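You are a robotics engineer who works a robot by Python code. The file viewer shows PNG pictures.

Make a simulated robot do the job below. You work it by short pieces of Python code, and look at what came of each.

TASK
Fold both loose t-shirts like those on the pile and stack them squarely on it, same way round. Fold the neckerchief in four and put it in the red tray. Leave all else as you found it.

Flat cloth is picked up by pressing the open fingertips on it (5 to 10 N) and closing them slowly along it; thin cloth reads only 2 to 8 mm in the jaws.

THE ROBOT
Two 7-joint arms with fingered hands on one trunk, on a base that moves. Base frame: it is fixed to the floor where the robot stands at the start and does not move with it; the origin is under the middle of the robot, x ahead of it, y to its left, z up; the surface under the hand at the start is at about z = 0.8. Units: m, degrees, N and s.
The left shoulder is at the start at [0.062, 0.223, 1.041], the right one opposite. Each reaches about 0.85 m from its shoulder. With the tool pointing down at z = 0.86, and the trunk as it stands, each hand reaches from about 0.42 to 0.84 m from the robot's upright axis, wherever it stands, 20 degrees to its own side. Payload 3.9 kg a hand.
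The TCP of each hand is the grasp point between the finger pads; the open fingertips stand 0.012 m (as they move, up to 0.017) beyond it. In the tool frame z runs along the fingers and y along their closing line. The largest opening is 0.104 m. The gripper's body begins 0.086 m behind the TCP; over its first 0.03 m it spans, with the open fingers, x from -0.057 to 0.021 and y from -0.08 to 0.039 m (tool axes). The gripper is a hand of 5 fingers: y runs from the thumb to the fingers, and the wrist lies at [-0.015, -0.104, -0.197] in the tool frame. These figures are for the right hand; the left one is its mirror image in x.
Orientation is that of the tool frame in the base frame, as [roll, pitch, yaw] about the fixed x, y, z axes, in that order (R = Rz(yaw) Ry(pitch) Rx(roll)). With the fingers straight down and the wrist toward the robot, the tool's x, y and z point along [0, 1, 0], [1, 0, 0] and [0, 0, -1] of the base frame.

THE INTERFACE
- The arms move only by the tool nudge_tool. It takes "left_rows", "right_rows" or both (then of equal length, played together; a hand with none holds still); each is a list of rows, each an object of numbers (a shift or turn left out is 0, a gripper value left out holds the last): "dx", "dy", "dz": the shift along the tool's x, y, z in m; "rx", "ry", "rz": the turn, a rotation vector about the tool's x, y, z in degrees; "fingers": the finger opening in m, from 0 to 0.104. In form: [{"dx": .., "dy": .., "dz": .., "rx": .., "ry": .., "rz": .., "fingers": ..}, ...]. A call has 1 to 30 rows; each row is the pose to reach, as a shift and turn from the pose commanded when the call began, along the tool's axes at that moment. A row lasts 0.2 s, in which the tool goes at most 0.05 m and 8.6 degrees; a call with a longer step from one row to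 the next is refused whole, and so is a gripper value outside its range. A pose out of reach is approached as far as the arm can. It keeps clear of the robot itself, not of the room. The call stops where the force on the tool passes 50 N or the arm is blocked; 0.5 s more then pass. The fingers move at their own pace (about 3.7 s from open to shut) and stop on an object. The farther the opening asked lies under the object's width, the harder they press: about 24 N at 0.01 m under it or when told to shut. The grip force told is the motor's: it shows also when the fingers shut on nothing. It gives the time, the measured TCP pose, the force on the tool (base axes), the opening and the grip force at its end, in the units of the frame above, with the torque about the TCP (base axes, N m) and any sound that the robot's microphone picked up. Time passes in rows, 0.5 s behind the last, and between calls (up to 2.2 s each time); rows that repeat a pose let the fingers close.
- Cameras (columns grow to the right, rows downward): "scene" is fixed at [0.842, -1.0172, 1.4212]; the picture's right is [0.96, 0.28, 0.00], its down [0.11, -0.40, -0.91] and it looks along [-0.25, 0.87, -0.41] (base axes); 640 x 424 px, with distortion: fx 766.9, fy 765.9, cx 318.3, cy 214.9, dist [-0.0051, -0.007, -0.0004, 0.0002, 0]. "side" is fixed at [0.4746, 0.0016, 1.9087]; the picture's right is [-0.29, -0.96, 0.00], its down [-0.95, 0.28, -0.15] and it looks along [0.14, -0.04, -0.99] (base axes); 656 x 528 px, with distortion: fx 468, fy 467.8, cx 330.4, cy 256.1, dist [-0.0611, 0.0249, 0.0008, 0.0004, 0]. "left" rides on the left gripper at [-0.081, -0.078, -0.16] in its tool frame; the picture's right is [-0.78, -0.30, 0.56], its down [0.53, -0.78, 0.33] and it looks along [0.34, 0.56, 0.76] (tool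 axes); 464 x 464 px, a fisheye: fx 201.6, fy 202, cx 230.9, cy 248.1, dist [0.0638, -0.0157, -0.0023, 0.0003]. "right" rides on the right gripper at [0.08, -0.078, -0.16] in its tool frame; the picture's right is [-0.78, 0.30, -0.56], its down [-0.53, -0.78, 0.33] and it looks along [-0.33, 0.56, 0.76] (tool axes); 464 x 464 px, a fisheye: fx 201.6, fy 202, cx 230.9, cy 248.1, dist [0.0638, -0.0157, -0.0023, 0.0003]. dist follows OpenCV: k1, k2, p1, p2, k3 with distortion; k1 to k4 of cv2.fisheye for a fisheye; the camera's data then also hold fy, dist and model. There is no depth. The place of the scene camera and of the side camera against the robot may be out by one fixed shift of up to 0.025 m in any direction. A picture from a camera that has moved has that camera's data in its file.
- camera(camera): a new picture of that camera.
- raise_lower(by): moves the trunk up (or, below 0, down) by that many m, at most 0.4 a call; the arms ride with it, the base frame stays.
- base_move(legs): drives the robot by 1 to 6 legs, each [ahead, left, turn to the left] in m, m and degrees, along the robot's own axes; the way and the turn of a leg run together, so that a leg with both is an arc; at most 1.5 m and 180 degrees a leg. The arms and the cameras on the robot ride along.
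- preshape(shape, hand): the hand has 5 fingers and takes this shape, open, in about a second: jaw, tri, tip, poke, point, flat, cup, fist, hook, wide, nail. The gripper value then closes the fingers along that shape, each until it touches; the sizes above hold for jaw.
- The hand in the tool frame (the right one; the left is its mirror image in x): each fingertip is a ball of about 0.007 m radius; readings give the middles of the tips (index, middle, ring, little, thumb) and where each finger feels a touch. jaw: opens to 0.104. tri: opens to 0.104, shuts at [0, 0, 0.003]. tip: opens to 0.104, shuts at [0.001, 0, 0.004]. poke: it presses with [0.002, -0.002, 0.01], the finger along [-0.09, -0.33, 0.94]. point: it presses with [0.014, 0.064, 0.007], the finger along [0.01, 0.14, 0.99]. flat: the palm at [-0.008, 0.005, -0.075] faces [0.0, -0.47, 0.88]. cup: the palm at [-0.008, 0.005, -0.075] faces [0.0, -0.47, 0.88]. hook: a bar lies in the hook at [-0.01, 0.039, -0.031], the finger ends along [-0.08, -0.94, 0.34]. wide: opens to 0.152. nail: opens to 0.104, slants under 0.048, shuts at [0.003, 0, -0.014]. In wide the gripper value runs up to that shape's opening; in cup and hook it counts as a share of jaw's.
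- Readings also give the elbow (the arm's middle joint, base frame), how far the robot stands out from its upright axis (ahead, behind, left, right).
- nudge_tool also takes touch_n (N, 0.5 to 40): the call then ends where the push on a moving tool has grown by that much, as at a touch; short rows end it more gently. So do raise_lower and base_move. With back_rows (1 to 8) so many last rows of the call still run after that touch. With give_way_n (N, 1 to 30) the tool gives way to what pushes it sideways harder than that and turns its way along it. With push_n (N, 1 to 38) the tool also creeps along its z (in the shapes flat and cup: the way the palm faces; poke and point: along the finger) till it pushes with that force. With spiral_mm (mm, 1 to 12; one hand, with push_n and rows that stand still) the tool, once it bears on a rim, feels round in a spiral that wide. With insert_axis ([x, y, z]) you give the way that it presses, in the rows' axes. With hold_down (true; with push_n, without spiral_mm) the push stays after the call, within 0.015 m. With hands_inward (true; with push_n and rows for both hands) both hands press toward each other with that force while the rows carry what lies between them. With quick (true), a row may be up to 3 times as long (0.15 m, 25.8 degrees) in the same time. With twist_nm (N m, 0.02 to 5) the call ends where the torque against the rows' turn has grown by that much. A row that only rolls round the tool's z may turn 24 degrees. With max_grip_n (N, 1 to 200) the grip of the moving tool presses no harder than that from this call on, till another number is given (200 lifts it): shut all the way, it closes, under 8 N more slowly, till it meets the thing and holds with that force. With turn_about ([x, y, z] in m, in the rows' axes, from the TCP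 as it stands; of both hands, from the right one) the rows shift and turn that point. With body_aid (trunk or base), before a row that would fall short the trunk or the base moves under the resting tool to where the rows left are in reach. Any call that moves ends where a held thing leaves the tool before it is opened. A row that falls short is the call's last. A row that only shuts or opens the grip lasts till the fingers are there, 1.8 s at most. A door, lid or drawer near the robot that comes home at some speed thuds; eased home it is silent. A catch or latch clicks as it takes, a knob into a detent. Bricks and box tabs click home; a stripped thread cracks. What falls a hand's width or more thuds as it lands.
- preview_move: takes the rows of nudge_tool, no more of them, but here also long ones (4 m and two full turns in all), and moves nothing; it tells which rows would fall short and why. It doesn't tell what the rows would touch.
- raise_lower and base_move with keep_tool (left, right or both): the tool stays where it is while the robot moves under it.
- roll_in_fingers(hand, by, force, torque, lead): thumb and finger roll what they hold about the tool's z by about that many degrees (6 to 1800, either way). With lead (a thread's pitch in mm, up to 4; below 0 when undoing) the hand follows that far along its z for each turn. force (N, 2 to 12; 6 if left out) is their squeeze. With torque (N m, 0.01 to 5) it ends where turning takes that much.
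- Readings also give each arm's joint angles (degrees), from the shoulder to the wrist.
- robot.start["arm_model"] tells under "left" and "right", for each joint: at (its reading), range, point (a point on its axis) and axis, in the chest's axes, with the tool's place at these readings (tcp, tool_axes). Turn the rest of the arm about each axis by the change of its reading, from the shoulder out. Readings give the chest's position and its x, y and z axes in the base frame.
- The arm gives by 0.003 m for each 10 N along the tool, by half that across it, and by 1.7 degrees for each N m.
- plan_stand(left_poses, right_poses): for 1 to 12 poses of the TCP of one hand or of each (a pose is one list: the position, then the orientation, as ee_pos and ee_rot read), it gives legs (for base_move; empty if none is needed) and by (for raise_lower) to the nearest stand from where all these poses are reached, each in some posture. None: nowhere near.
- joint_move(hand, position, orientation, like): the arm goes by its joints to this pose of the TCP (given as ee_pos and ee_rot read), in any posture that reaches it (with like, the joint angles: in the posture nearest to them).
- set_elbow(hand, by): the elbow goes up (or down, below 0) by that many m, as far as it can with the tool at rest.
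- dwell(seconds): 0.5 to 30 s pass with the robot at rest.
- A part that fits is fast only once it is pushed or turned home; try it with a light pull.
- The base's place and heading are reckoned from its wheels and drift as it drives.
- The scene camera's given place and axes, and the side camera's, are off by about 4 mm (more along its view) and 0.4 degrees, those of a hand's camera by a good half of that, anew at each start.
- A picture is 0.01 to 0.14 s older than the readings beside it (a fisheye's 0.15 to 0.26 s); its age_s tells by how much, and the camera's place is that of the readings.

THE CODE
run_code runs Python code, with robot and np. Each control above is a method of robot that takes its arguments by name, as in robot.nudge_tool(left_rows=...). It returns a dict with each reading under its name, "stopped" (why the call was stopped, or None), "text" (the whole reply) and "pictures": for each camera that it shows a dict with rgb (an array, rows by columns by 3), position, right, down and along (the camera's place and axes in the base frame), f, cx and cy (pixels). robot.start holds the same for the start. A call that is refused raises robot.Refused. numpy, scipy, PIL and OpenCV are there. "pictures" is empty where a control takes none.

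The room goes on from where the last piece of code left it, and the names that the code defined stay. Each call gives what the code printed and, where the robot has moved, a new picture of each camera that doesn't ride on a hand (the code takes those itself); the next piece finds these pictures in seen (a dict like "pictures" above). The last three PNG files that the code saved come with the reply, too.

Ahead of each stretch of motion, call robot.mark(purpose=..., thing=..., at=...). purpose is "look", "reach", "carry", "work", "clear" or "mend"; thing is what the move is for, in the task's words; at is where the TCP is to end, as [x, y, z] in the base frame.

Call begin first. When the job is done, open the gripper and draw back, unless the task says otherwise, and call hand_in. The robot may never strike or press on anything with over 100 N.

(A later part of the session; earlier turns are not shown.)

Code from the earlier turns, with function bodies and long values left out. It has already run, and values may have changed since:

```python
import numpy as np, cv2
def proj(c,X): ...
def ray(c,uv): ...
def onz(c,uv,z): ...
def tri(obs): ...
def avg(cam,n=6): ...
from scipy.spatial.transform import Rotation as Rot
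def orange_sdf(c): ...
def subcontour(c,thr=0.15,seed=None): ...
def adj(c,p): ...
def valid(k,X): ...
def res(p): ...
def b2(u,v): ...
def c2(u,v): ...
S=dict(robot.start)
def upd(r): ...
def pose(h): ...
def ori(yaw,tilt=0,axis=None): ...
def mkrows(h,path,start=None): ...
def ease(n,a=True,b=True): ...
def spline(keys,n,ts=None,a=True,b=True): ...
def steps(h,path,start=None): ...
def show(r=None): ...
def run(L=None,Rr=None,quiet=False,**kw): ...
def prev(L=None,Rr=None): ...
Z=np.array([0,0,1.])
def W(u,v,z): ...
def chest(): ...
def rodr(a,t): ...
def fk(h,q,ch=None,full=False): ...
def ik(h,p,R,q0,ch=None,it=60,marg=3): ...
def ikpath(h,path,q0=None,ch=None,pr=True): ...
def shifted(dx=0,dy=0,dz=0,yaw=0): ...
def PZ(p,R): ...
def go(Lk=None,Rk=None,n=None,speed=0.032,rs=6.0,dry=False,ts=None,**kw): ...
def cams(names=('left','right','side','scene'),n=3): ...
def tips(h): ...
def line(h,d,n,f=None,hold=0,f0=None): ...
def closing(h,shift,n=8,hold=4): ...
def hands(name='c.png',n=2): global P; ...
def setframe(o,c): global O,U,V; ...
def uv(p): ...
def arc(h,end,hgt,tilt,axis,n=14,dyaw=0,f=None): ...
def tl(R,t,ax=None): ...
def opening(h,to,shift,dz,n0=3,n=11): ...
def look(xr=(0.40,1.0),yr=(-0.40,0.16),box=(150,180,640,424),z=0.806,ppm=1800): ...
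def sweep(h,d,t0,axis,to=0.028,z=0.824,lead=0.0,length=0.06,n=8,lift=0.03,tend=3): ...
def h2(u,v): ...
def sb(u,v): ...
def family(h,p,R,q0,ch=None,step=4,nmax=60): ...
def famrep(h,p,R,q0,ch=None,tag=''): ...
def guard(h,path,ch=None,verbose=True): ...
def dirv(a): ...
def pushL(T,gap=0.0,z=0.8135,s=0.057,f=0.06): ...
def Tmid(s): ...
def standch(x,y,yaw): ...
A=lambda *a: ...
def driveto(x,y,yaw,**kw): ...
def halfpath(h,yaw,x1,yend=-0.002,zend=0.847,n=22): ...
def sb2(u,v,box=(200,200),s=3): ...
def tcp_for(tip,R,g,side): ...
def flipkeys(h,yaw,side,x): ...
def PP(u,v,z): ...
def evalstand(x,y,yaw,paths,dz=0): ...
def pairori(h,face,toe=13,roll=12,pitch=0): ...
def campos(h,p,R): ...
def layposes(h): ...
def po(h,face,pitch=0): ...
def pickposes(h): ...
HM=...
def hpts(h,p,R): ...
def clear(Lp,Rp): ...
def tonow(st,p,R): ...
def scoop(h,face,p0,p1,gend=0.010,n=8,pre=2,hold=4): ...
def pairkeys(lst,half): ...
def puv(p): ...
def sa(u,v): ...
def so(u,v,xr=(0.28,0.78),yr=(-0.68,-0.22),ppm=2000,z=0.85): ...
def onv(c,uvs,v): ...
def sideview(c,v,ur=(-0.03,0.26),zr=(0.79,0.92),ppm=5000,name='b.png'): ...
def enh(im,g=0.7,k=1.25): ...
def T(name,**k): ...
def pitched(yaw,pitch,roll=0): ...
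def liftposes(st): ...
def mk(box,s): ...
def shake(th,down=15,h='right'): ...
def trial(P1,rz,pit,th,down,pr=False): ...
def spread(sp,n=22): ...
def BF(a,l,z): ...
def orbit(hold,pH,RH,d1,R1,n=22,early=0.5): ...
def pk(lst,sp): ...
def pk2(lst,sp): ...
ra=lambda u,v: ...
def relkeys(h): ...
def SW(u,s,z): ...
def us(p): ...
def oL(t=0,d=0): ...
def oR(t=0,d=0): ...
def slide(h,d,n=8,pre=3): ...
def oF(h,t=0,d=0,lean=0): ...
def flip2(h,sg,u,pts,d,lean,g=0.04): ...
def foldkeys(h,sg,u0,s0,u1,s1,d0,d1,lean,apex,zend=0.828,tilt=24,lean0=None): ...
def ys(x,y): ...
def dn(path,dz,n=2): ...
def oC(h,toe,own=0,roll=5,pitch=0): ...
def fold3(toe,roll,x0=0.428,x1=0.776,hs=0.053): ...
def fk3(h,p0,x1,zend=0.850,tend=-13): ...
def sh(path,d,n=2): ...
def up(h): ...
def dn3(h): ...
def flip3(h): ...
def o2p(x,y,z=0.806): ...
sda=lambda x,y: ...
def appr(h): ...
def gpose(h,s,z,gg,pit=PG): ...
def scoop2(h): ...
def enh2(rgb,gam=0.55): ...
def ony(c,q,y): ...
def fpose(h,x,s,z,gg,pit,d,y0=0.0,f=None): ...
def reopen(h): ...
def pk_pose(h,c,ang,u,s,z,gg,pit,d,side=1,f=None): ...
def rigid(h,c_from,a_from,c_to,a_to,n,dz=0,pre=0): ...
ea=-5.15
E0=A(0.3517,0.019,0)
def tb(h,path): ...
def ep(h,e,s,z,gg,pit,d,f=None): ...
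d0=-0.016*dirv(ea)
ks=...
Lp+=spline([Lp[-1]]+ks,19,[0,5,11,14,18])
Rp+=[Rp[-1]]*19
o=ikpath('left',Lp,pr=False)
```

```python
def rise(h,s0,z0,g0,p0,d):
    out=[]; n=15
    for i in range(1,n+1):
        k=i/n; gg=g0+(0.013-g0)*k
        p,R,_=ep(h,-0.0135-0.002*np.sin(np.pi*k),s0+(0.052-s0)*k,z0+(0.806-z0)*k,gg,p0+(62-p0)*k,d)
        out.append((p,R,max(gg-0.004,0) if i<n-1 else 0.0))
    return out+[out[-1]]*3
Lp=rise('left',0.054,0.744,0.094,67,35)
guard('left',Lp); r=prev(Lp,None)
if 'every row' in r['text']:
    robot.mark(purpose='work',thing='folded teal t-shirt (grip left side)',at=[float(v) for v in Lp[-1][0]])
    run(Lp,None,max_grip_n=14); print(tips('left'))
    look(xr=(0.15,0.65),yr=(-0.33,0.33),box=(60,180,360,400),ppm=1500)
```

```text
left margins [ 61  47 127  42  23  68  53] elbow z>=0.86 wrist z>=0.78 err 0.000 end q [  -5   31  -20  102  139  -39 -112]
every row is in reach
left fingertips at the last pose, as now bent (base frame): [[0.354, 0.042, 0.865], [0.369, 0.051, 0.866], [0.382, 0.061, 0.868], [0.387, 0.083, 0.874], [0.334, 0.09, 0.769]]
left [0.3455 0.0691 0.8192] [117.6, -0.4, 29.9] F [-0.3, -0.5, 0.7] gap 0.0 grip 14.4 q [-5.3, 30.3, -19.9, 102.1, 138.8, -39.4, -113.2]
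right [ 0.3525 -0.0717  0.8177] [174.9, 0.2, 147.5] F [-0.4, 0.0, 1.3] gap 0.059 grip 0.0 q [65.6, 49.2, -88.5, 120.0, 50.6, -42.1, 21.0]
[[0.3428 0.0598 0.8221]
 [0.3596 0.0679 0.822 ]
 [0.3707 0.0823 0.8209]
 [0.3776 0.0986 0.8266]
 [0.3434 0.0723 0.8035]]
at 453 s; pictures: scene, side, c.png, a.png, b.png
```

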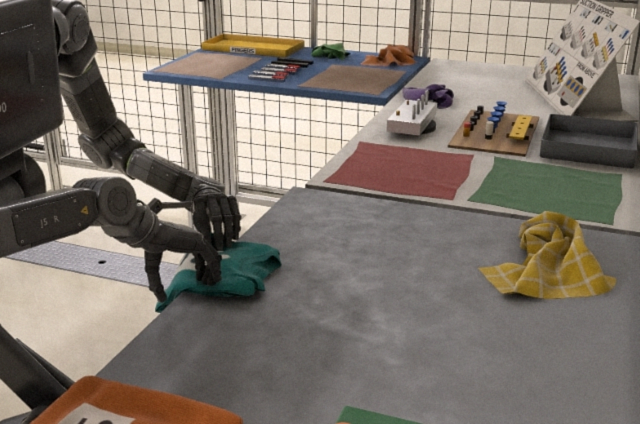

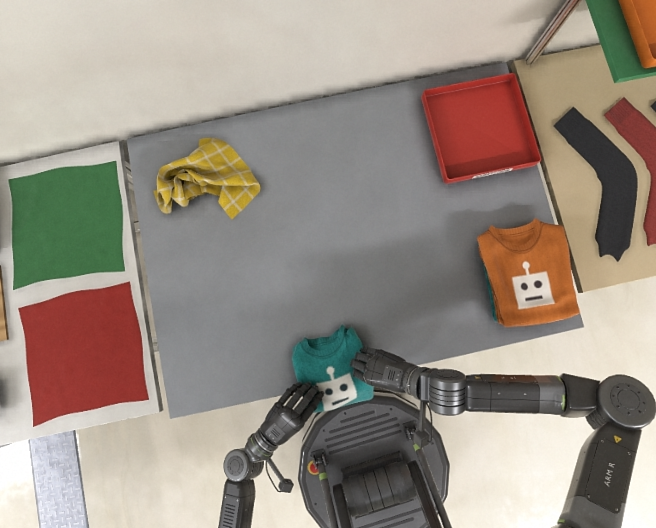

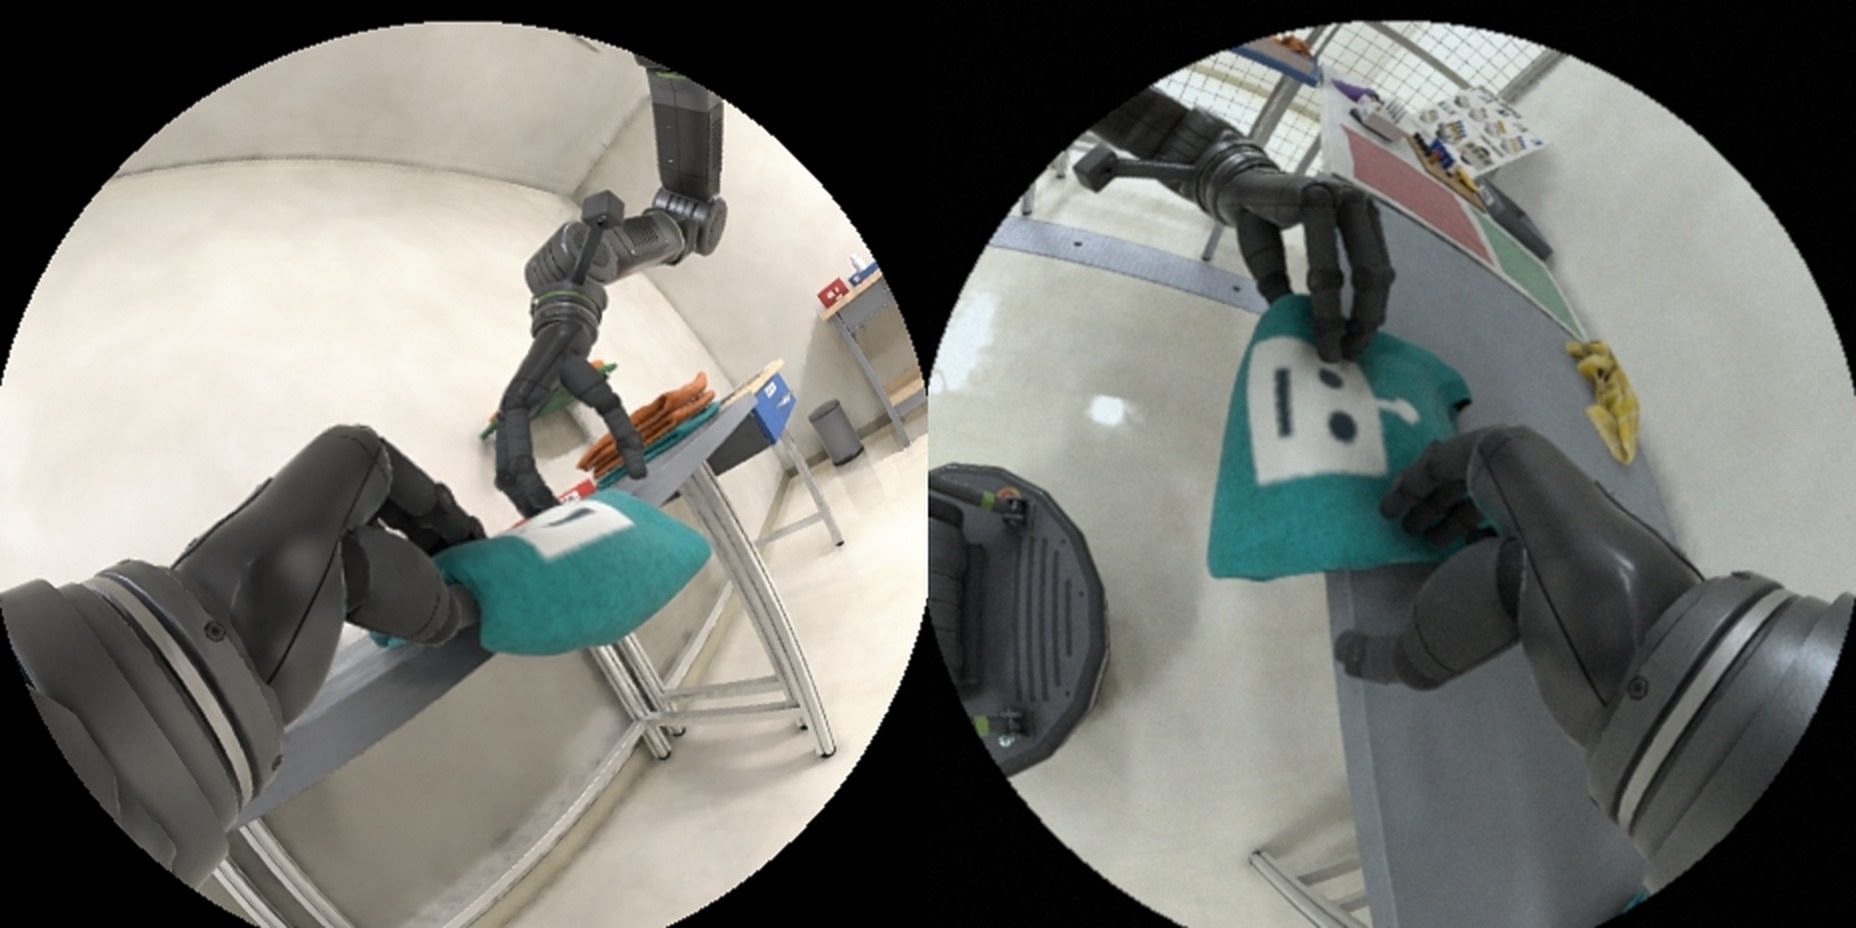

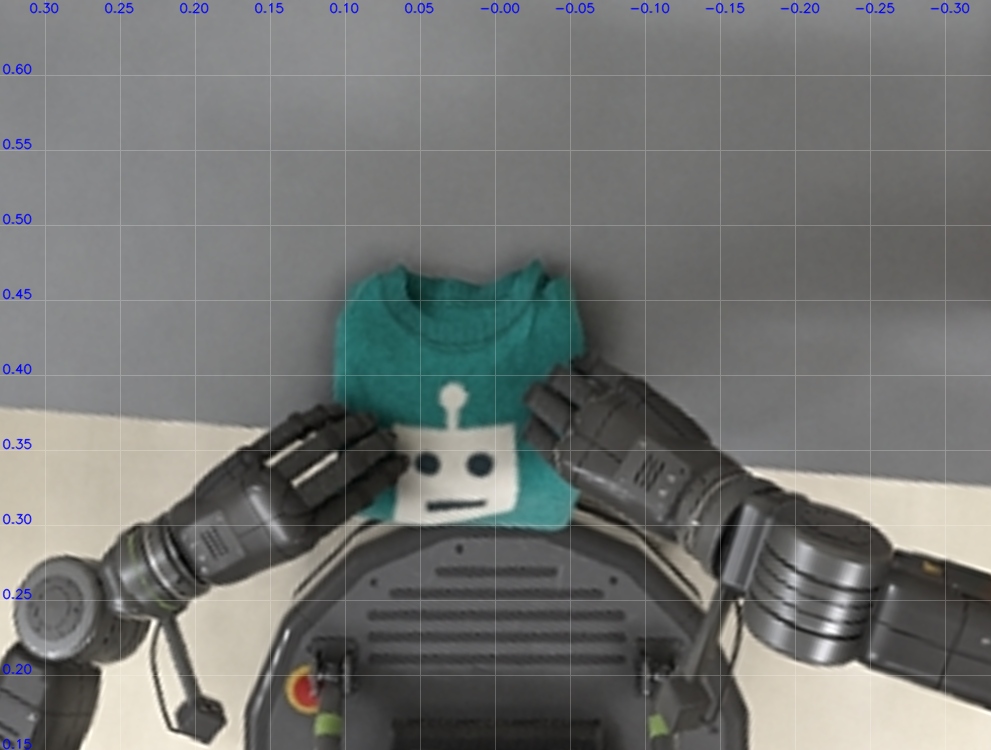

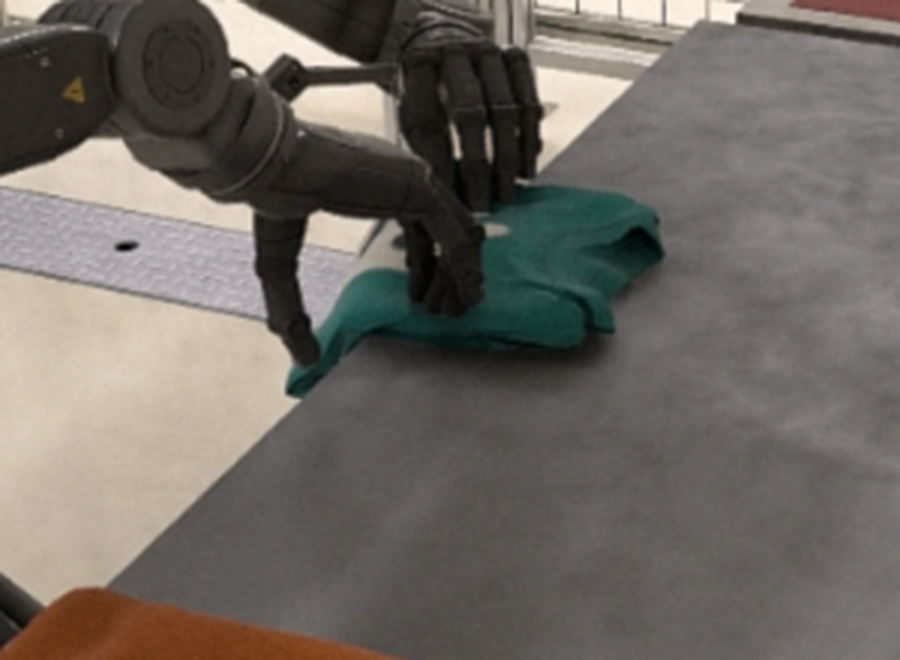

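```python
ks=[ep('right',-0.019,0.118,0.790,0.072,32,31,0.094),ep('right',-0.018,0.104,0.746,0.092,60,35,0.094),ep('right',-0.014,0.08,0.740,0.094,65,35,0.094),ep('right',-0.013,0.047,0.742,0.094,67,35,0.094)]
p,R=pose('right')
k0=(p-dirv(ea)*0.004+Z*0.008,Rot.from_rotvec(np.radians(-8)*dirv(ea+90-28+90))*R,0.094)
Rp=spline([(p,R,None),k0]+ks,20,[0,2,6,12,15,19])
Lh=[(*pose('left'),None)]*len(Rp)
guard('right',Rp); print(clear(Lh,Rp),steps('right',Rp))
for q,Q,f in Rp[:8]:
    t=q+Q.apply([0,-0.04,0.003]); print(np.round([(t-E0)@dirv(ea),t[2]],3),end=' ')
r=prev(None,Rp)
```

```text
right margins [ 64  51  59  21 114  74 135] elbow z>=0.86 wrist z>=0.77 err 0.000 end q [  0  28 -39  97  -3  30  23]
[0.089 0.091 0.095 0.099 0.101 0.102 0.104 0.106 0.109 0.111 0.114 0.116
 0.113 0.104 0.096 0.088 0.08  0.074 0.07  0.068] [np.float64(0.009636930544607515), np.float64(5.575037803616599)]
[-0.01   0.812] [-0.011  0.814] [-0.012  0.814] [-0.014  0.812] [-0.015  0.806] [-0.017  0.799] [-0.018  0.793] [-0.018  0.786] every row is in reach
right fingertips at the last pose, as now bent (base frame): [[0.353, 0.004, 0.826], [0.366, -0.007, 0.826], [0.376, -0.02, 0.828], [0.381, -0.037, 0.836], [0.338, -0.023, 0.758]]
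at 453 s; pictures: scene, side
```

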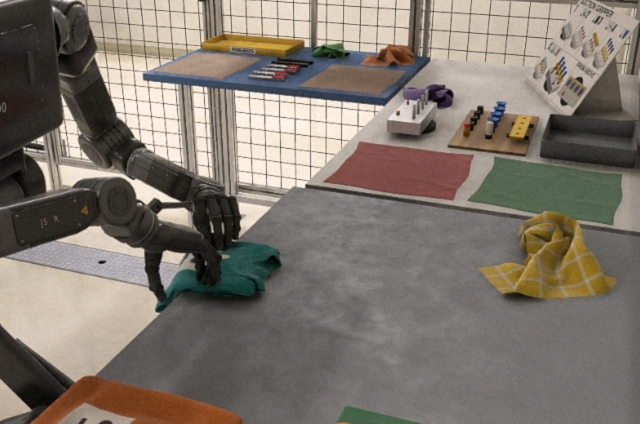

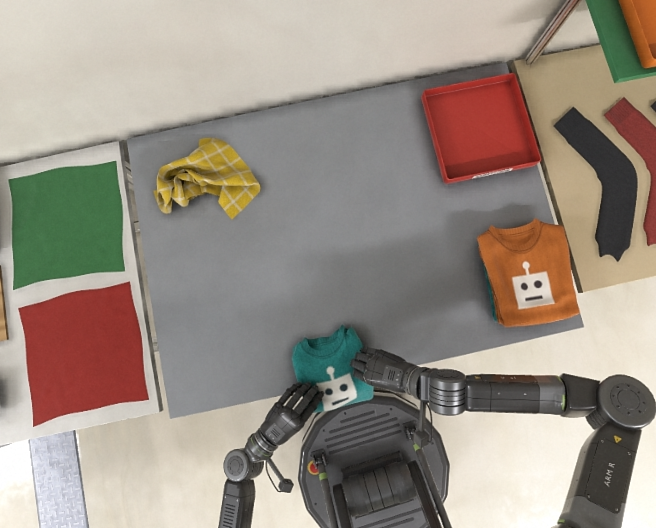

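```python
o=ikpath('right',Rp,pr=False)
for k in o[::2]+[o[-1]]: print(np.round(k[0]).astype(int),np.round(k[3][3],2),round(k[1],4))
print(r['text'])
```

```text
[ 65  50 -88 120  50 -41  21] [ 0.18 -0.46  1.05] 0.0
[ 62  53 -87 122  46 -35  22] [ 0.17 -0.47  1.05] 0.0
[ 52  56 -82 123  33 -25  28] [ 0.13 -0.49  1.03] 0.0
[ 33  57 -69 121  15 -13  35] [ 0.09 -0.49  0.99] 0.0
[ 14  52 -52 116   3   0  36] [ 0.03 -0.47  0.95] 0.0
[  1  43 -41 109  -1  15  31] [-0.01 -0.44  0.91] 0.0
[ -2  37 -38 102  -1  26  27] [-0.02 -0.41  0.89] 0.0
[ -1  33 -38  99  -2  30  25] [-0.02 -0.39  0.88] 0.0002
[ -1  30 -39  97  -3  30  24] [-0.02 -0.38  0.87] 0.0001
[  0  29 -39  97  -3  30  23] [-0.02 -0.37  0.86] 0.0
[  0  28 -39  97  -3  30  23] [-0.02 -0.37  0.86] 0.0
every row is in reach
right fingertips at the last pose, as now bent (base frame): [[0.353, 0.004, 0.826], [0.366, -0.007, 0.826], [0.376, -0.02, 0.828], [0.381, -0.037, 0.836], [0.338, -0.023, 0.758]]
at 453 s; pictures: none, as the robot has not moved
```

```python
robot.mark(purpose='reach',thing='folded teal t-shirt (right thumb under it)',at=[float(v) for v in Rp[-1][0]])
run(None,Rp); print(tips('right'),S['right_elbow'])
look(xr=(0.15,0.65),yr=(-0.33,0.33),box=(60,180,360,400),ppm=1500)
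```

```text
left [0.3449 0.0694 0.8193] [117.6, -0.4, 29.9] F [0.4, -0.2, 0.6] gap 0.0 grip 14.2 q [-5.3, 30.3, -19.9, 102.1, 138.8, -39.4, -113.2]
right [ 0.3455 -0.0131  0.7941] [112.9, 0.1, 139.8] F [-0.5, -0.6, -0.1] gap 0.0944 grip 0.0 q [0.2, 29.3, -40.5, 97.3, -0.2, 29.7, 20.7]
[[ 0.3568  0.0095  0.842 ]
 [ 0.3706 -0.0014  0.8424]
 [ 0.38   -0.0142  0.8451]
 [ 0.3816 -0.0378  0.848 ]
 [ 0.3331 -0.0279  0.7424]] [-0.014, -0.371, 0.866]
at 458 s; pictures: scene, side, c.png, a.png, b.png
```

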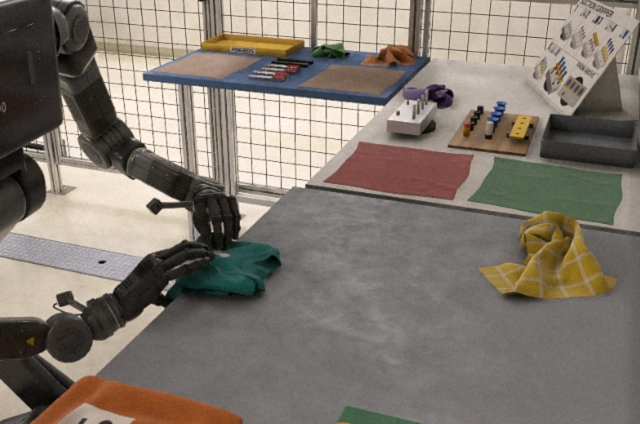

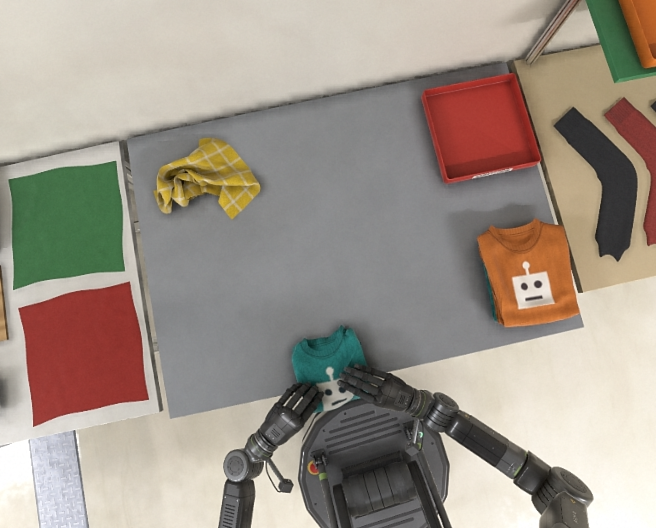

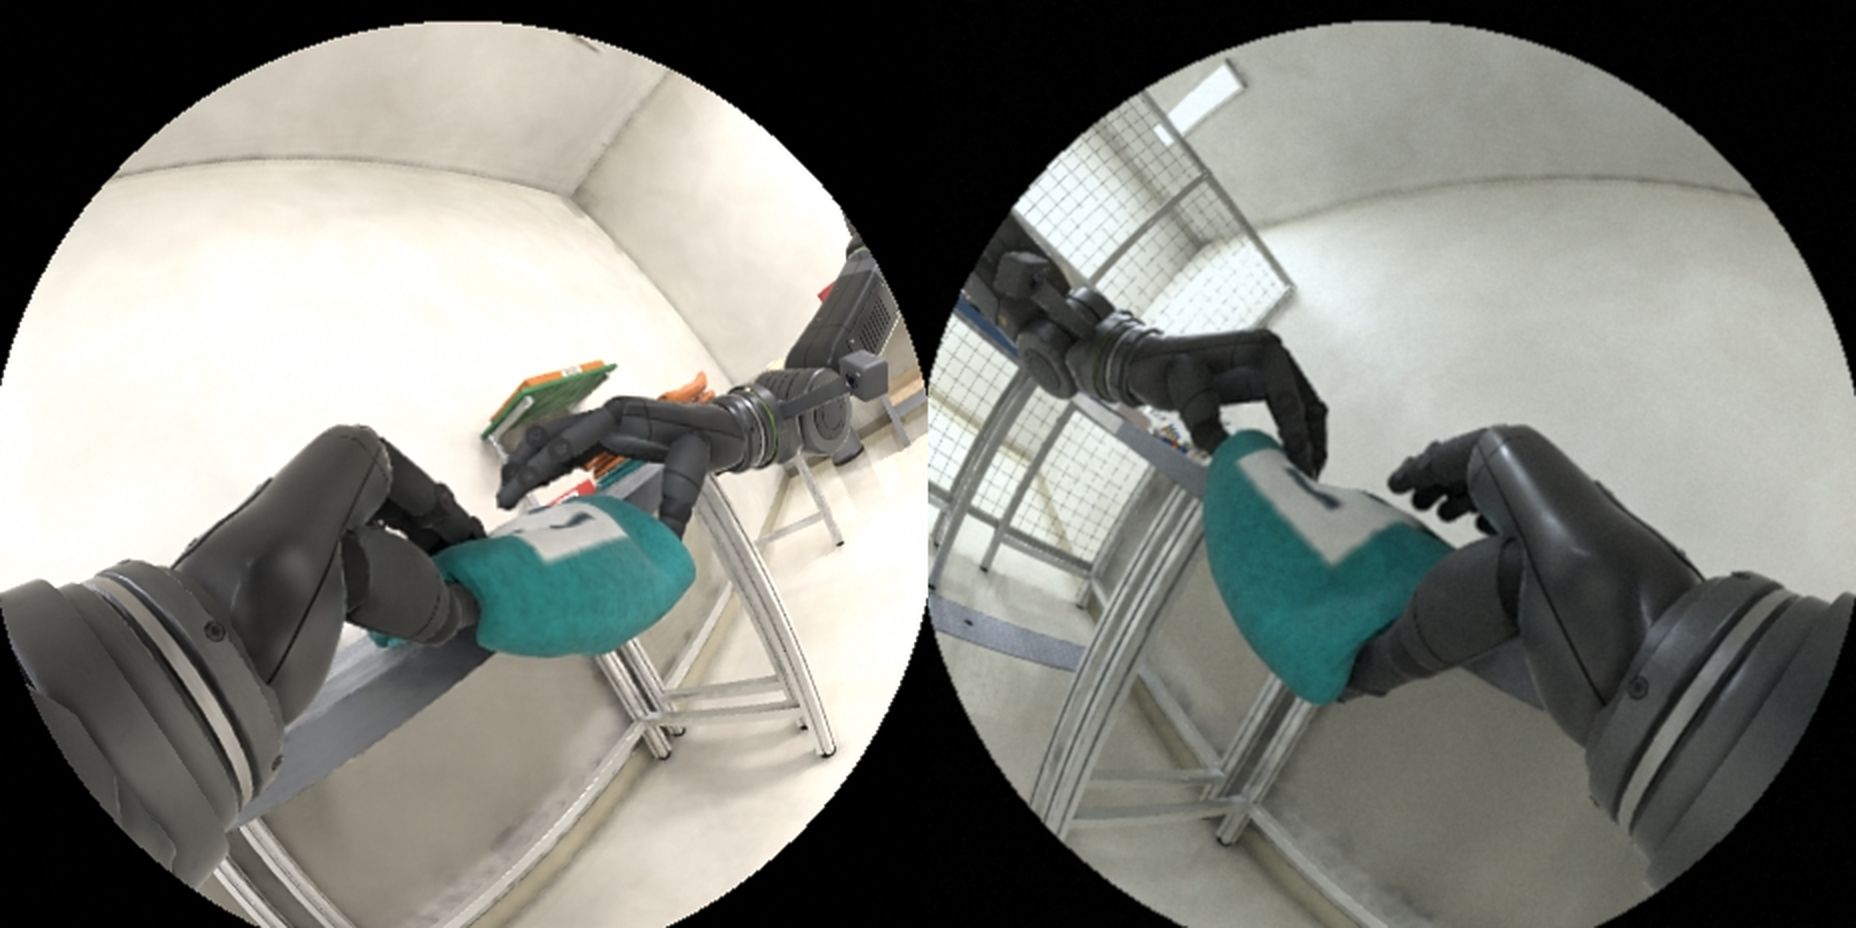

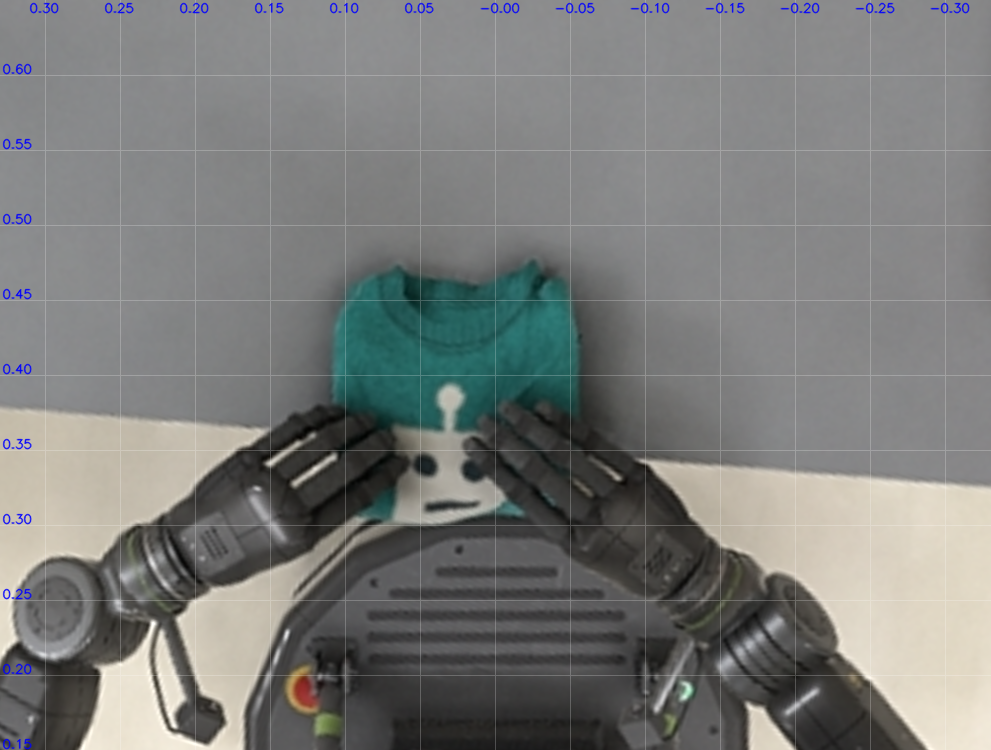

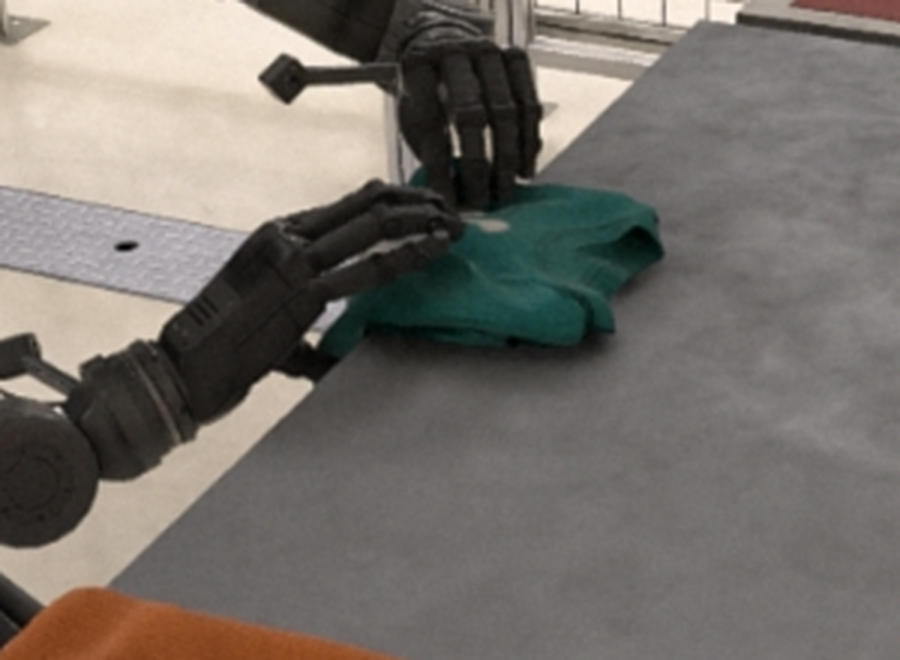

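```python
def rise(h,s0,s1,z0,g0,p0,d):
    out=[]; n=15
    for i in range(1,n+1):
        k=i/n; gg=g0+(0.013-g0)*k
        p,R,_=ep(h,-0.0135-0.002*np.sin(np.pi*k),s0+(s1-s0)*k,z0+(0.806-z0)*k,gg,p0+(62-p0)*k,d)
        out.append((p,R,max(gg-0.004,0) if i<n-1 else 0.0))
    return out+[out[-1]]*3
Rp=rise('right',0.047,0.042,0.742,0.094,67,35)
guard('right',Rp); r=prev(None,Rp)
if 'every row' in r['text']:
    robot.mark(purpose='work',thing='folded teal t-shirt (grip right side)',at=[float(v) for v in Rp[-1][0]])
    run(None,Rp,max_grip_n=14); print(tips('right'))
    look(xr=(0.15,0.65),yr=(-0.62,0.25),box=(60,180,360,400),ppm=1500)
```

```text
right margins [ 66  53 106  36 163  86 149] elbow z>=0.87 wrist z>=0.78 err 0.000 end q [  0  34 -40 108   1  18  23]
every row is in reach
right fingertips at the last pose, as now bent (base frame): [[0.351, 0.006, 0.866], [0.364, -0.004, 0.866], [0.374, -0.017, 0.869], [0.376, -0.04, 0.873], [0.322, -0.037, 0.77]]
left [0.3449 0.0694 0.8193] [117.6, -0.4, 29.9] F [0.2, -0.5, 0.7] gap 0.0 grip 14.1 q [-5.3, 30.3, -19.9, 102.1, 138.8, -39.4, -113.2]
right [ 0.3365 -0.0189  0.8203] [117.8, 0.0, 139.7] F [-0.4, 0.0, 0.1] gap 0.0031 grip 13.8 q [-0.8, 34.2, -40.2, 108.0, 0.6, 18.4, 22.5]
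[[ 0.3383 -0.0106  0.8226]
 [ 0.3485 -0.0217  0.8224]
 [ 0.3591 -0.0351  0.8206]
 [ 0.374  -0.0392  0.8622]
 [ 0.3331 -0.023   0.8016]]
at 462 s; pictures: scene, side, c.png, a.png, b.png
```

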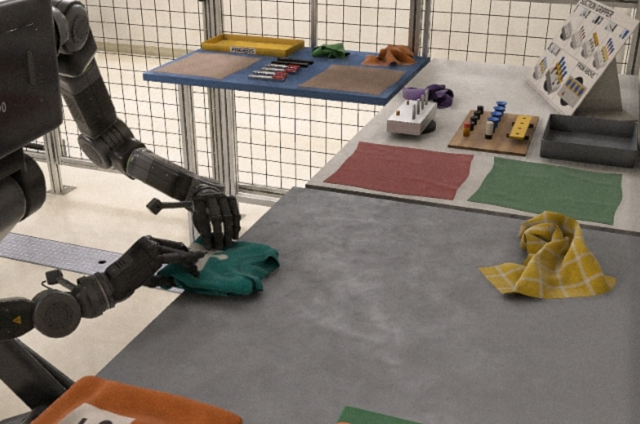

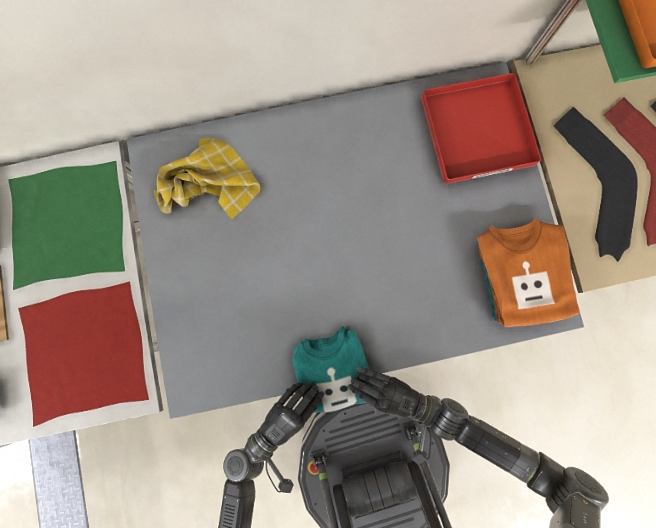

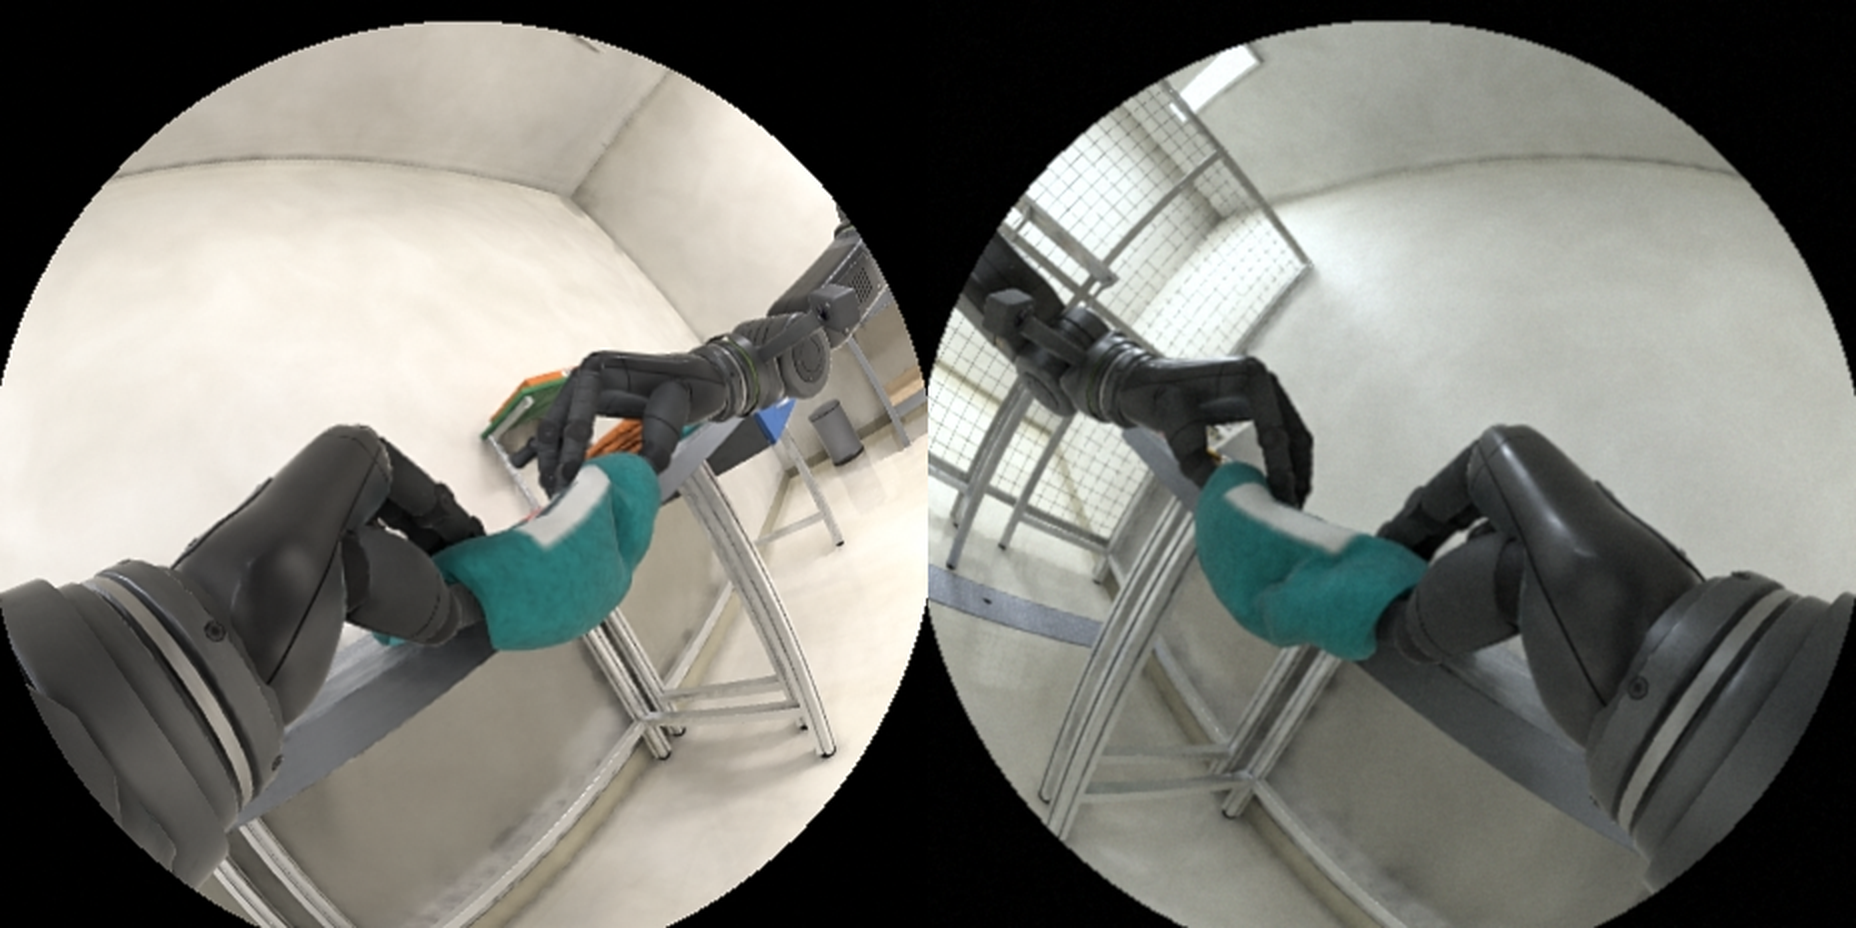

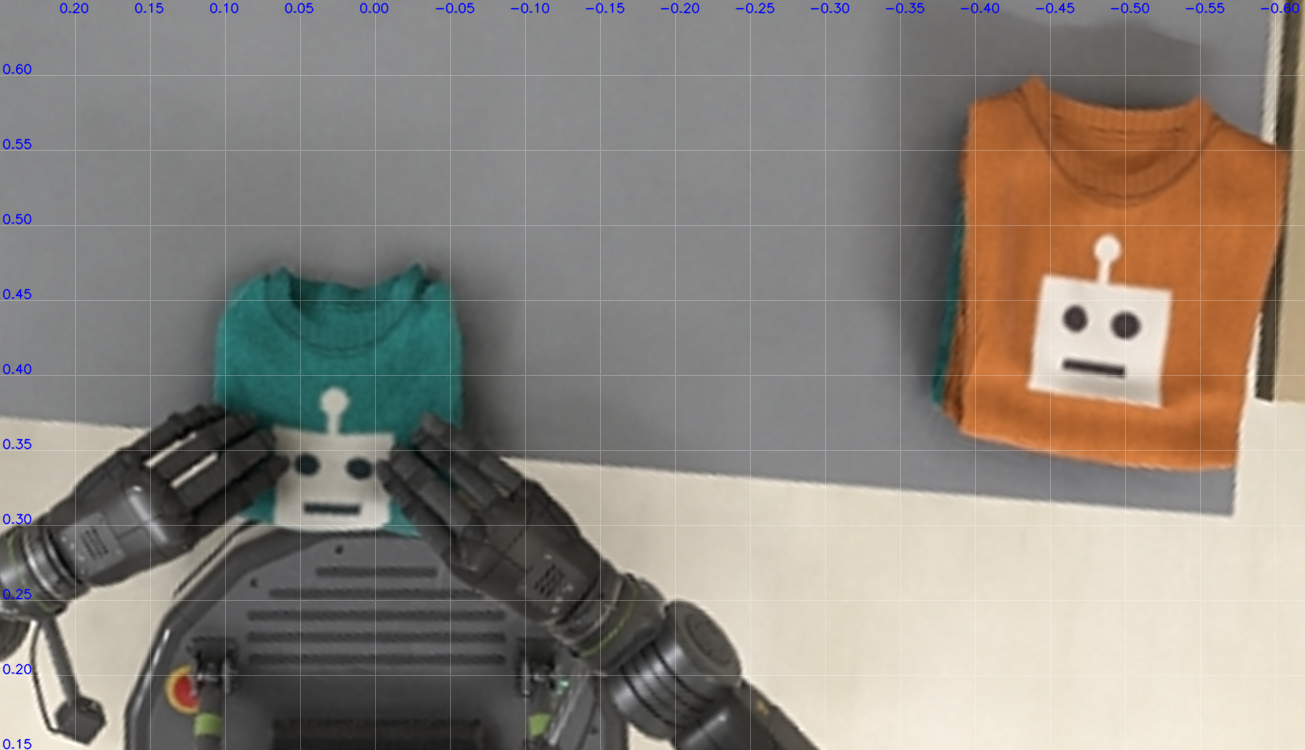

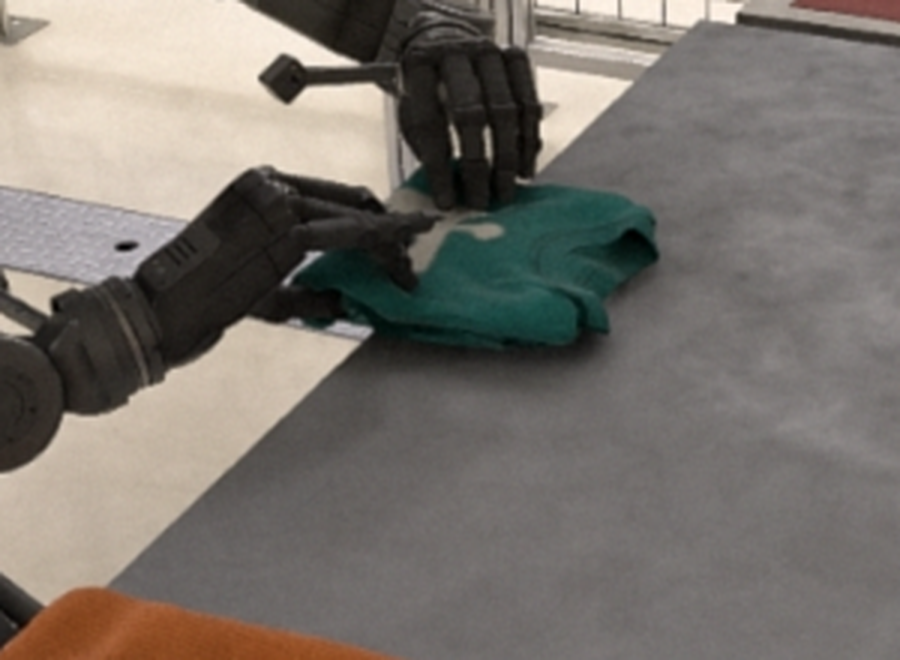

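```python
pl,Rl=pose('left'); pr,Rr_=pose('right'); mid=(pl+pr)/2; half=np.linalg.norm((pl-pr)[:2])/2; print(mid,half,np.degrees(np.arctan2(*(pl-pr)[[1,0]]))-90)
def gut(h,c,ang,hs,pit,d,nose=0):
    sg=1 if h=='left' else -1
    R=Rot.from_rotvec(np.radians(-nose)*dirv(ang+90))*pitched(ang-sg*(90-d),pit)
    return (np.asarray(c)+dirv(ang+90)*sg*hs,R,None)
def gk(lst): return [gut('left',*k) for k in lst],[gut('right',*k) for k in lst]
Lk,Rk=gk([(mid+dirv(ea)*0.004+Z*0.03,ea,half-0.001,54,27,3),(mid+dirv(ea)*0.035+Z*0.085,ea,half-0.002,46,18,7),(mid+dirv(ea)*0.085+Z*0.15,ea,half-0.002,44,16,8)])
Lp=spline([(pl,Rl,None)]+Lk,13,[0,0.35,0.68,1]); Rp=spline([(pr,Rr_,None)]+Rk,13,[0,0.35,0.68,1])
guard('left',Lp); guard('right',Rp); print(clear(Lp,Rp)); r=prev(Lp,Rp)
for h,pth in(('left',Lp),('right',Rp)):
    o=ikpath(h,pth,pr=False)
    for k in o[::3]: print(h,np.round(k[0]).astype(int),np.round(k[3][3],2),np.round(k[3][5],2))
```

```text
[0.3407 0.0253 0.8198] 0.044349323557411786 -5.4342077426943405
left margins [ 62  54 105  36  25  72  60] elbow z>=0.87 wrist z>=0.82 err 0.000 end q [ 41  45 -42 102 125 -43 -72]
right margins [ 66  58  56  28 156  97 114] elbow z>=0.88 wrist z>=0.82 err 0.000 end q [ 75  53 -91 112   8   9  58]
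[0.068 0.067 0.064 0.06  0.057 0.053 0.049 0.045 0.042 0.041 0.041 0.04
 0.04 ]
every row is in reach
left fingertips at the last pose, as now bent (base frame): [[0.425, 0.051, 0.969], [0.444, 0.054, 0.971], [0.458, 0.063, 0.974], [0.469, 0.075, 0.985], [0.431, 0.068, 0.955]]
right fingertips at the last pose, as now bent (base frame): [[0.423, -0.016, 0.97], [0.435, -0.023, 0.971], [0.449, -0.033, 0.973], [0.465, -0.02, 1.01], [0.421, -0.034, 0.954]]
left [  -4   31  -21  102  139  -39 -112] [-0.03  0.39  0.87] [0.25 0.27 0.82]
left [   2   38  -26  106  136  -37 -104] [0.01 0.42 0.9 ] [0.27 0.28 0.86]
left [ 16  46 -34 108 130 -36 -91] [0.06 0.45 0.93] [0.31 0.28 0.92]
left [ 32  47 -40 106 126 -40 -78] [0.12 0.45 0.96] [0.36 0.27 0.99]
left [ 41  45 -42 102 125 -43 -72] [0.15 0.45 0.98] [0.39 0.27 1.03]
right [  0  35 -41 108   1  18  23] [-0.02 -0.4   0.88] [ 0.21 -0.2   0.82]
right [ 10  42 -48 112   1  12  29] [ 0.02 -0.43  0.91] [ 0.23 -0.21  0.86]
right [ 32  51 -64 116   3   6  40] [ 0.1  -0.47  0.97] [ 0.27 -0.22  0.92]
right [ 60  54 -83 115   6   6  51] [ 0.16 -0.48  1.05] [ 0.32 -0.22  0.99]
right [ 75  53 -91 112   8   9  58] [ 0.18 -0.47  1.09] [ 0.35 -0.23  1.03]
at 462 s; pictures: scene, side
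```

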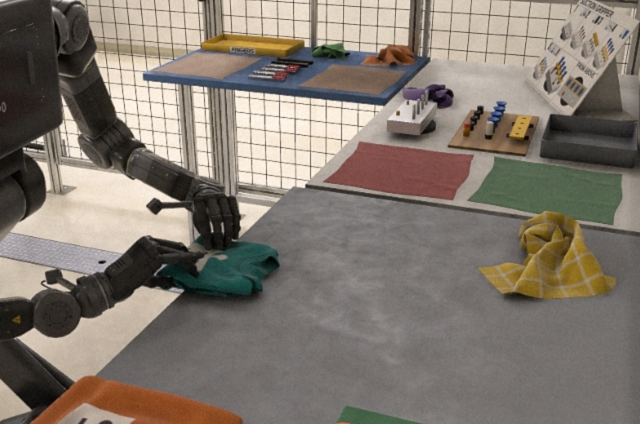

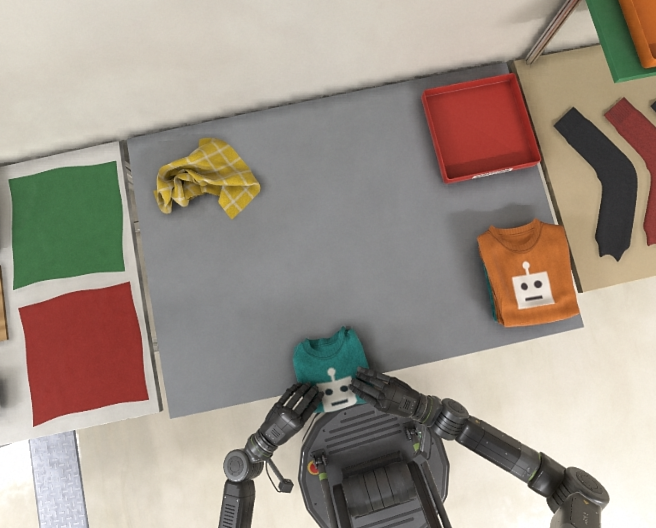

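```python
Lk,Rk=gk([(mid+Z*0.03,ea,half-0.001,54,27,3),(mid+dirv(ea)*0.008+Z*0.085,ea,half-0.002,46,18,7),(mid+dirv(ea)*0.06+Z*0.15,ea,half-0.002,44,16,8)])
Lp=spline([(pl,Rl,None)]+Lk,14,[0,0.35,0.68,1]); Rp=spline([(pr,Rr_,None)]+Rk,14,[0,0.35,0.68,1])
guard('left',Lp); guard('right',Rp); r=prev(Lp,Rp)
if 'every row' in r['text']:
    robot.mark(purpose='carry',thing='folded teal t-shirt',at=[0.46,-0.43,0.89])
    run(Lp,Rp,max_grip_n=14); print(S['left_elbow'],S['right_elbow'])
    look(xr=(0.20,0.65),yr=(-0.62,0.25),box=(60,60,360,330),ppm=1500,z=0.86)
```

```text
left margins [ 62  54 106  31  25  74  60] elbow z>=0.87 wrist z>=0.82 err 0.000 end q [ 38  49 -41 108 124 -41 -71]
right margins [ 66  58  57  23 154  97 118] elbow z>=0.88 wrist z>=0.82 err 0.000 end q [ 73  55 -90 117  10   6  54]
every row is in reach
left fingertips at the last pose, as now bent (base frame): [[0.4, 0.053, 0.969], [0.419, 0.056, 0.971], [0.433, 0.065, 0.974], [0.445, 0.077, 0.985], [0.406, 0.071, 0.955]]
right fingertips at the last pose, as now bent (base frame): [[0.398, -0.014, 0.97], [0.41, -0.021, 0.971], [0.424, -0.031, 0.973], [0.44, -0.018, 1.01], [0.396, -0.032, 0.954]]
left [0.405  0.0623 0.9696] [133.7, -7.5, 11.2] F [0.0, -1.9, -0.5] gap 0.0 grip 13.8 q [37.5, 48.7, -40.3, 108.5, 123.8, -40.5, -70.7]
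right [ 0.3975 -0.0224  0.9694] [134.0, 7.5, 159.0] F [-0.5, 1.7, -0.6] gap 0.0031 grip 14.1 q [73.2, 55.2, -90.6, 117.5, 10.7, 5.5, 53.0]
[0.136, 0.46, 0.981] [0.175, -0.482, 1.09]
at 467 s; pictures: scene, side, c.png, a.png, b.png
```

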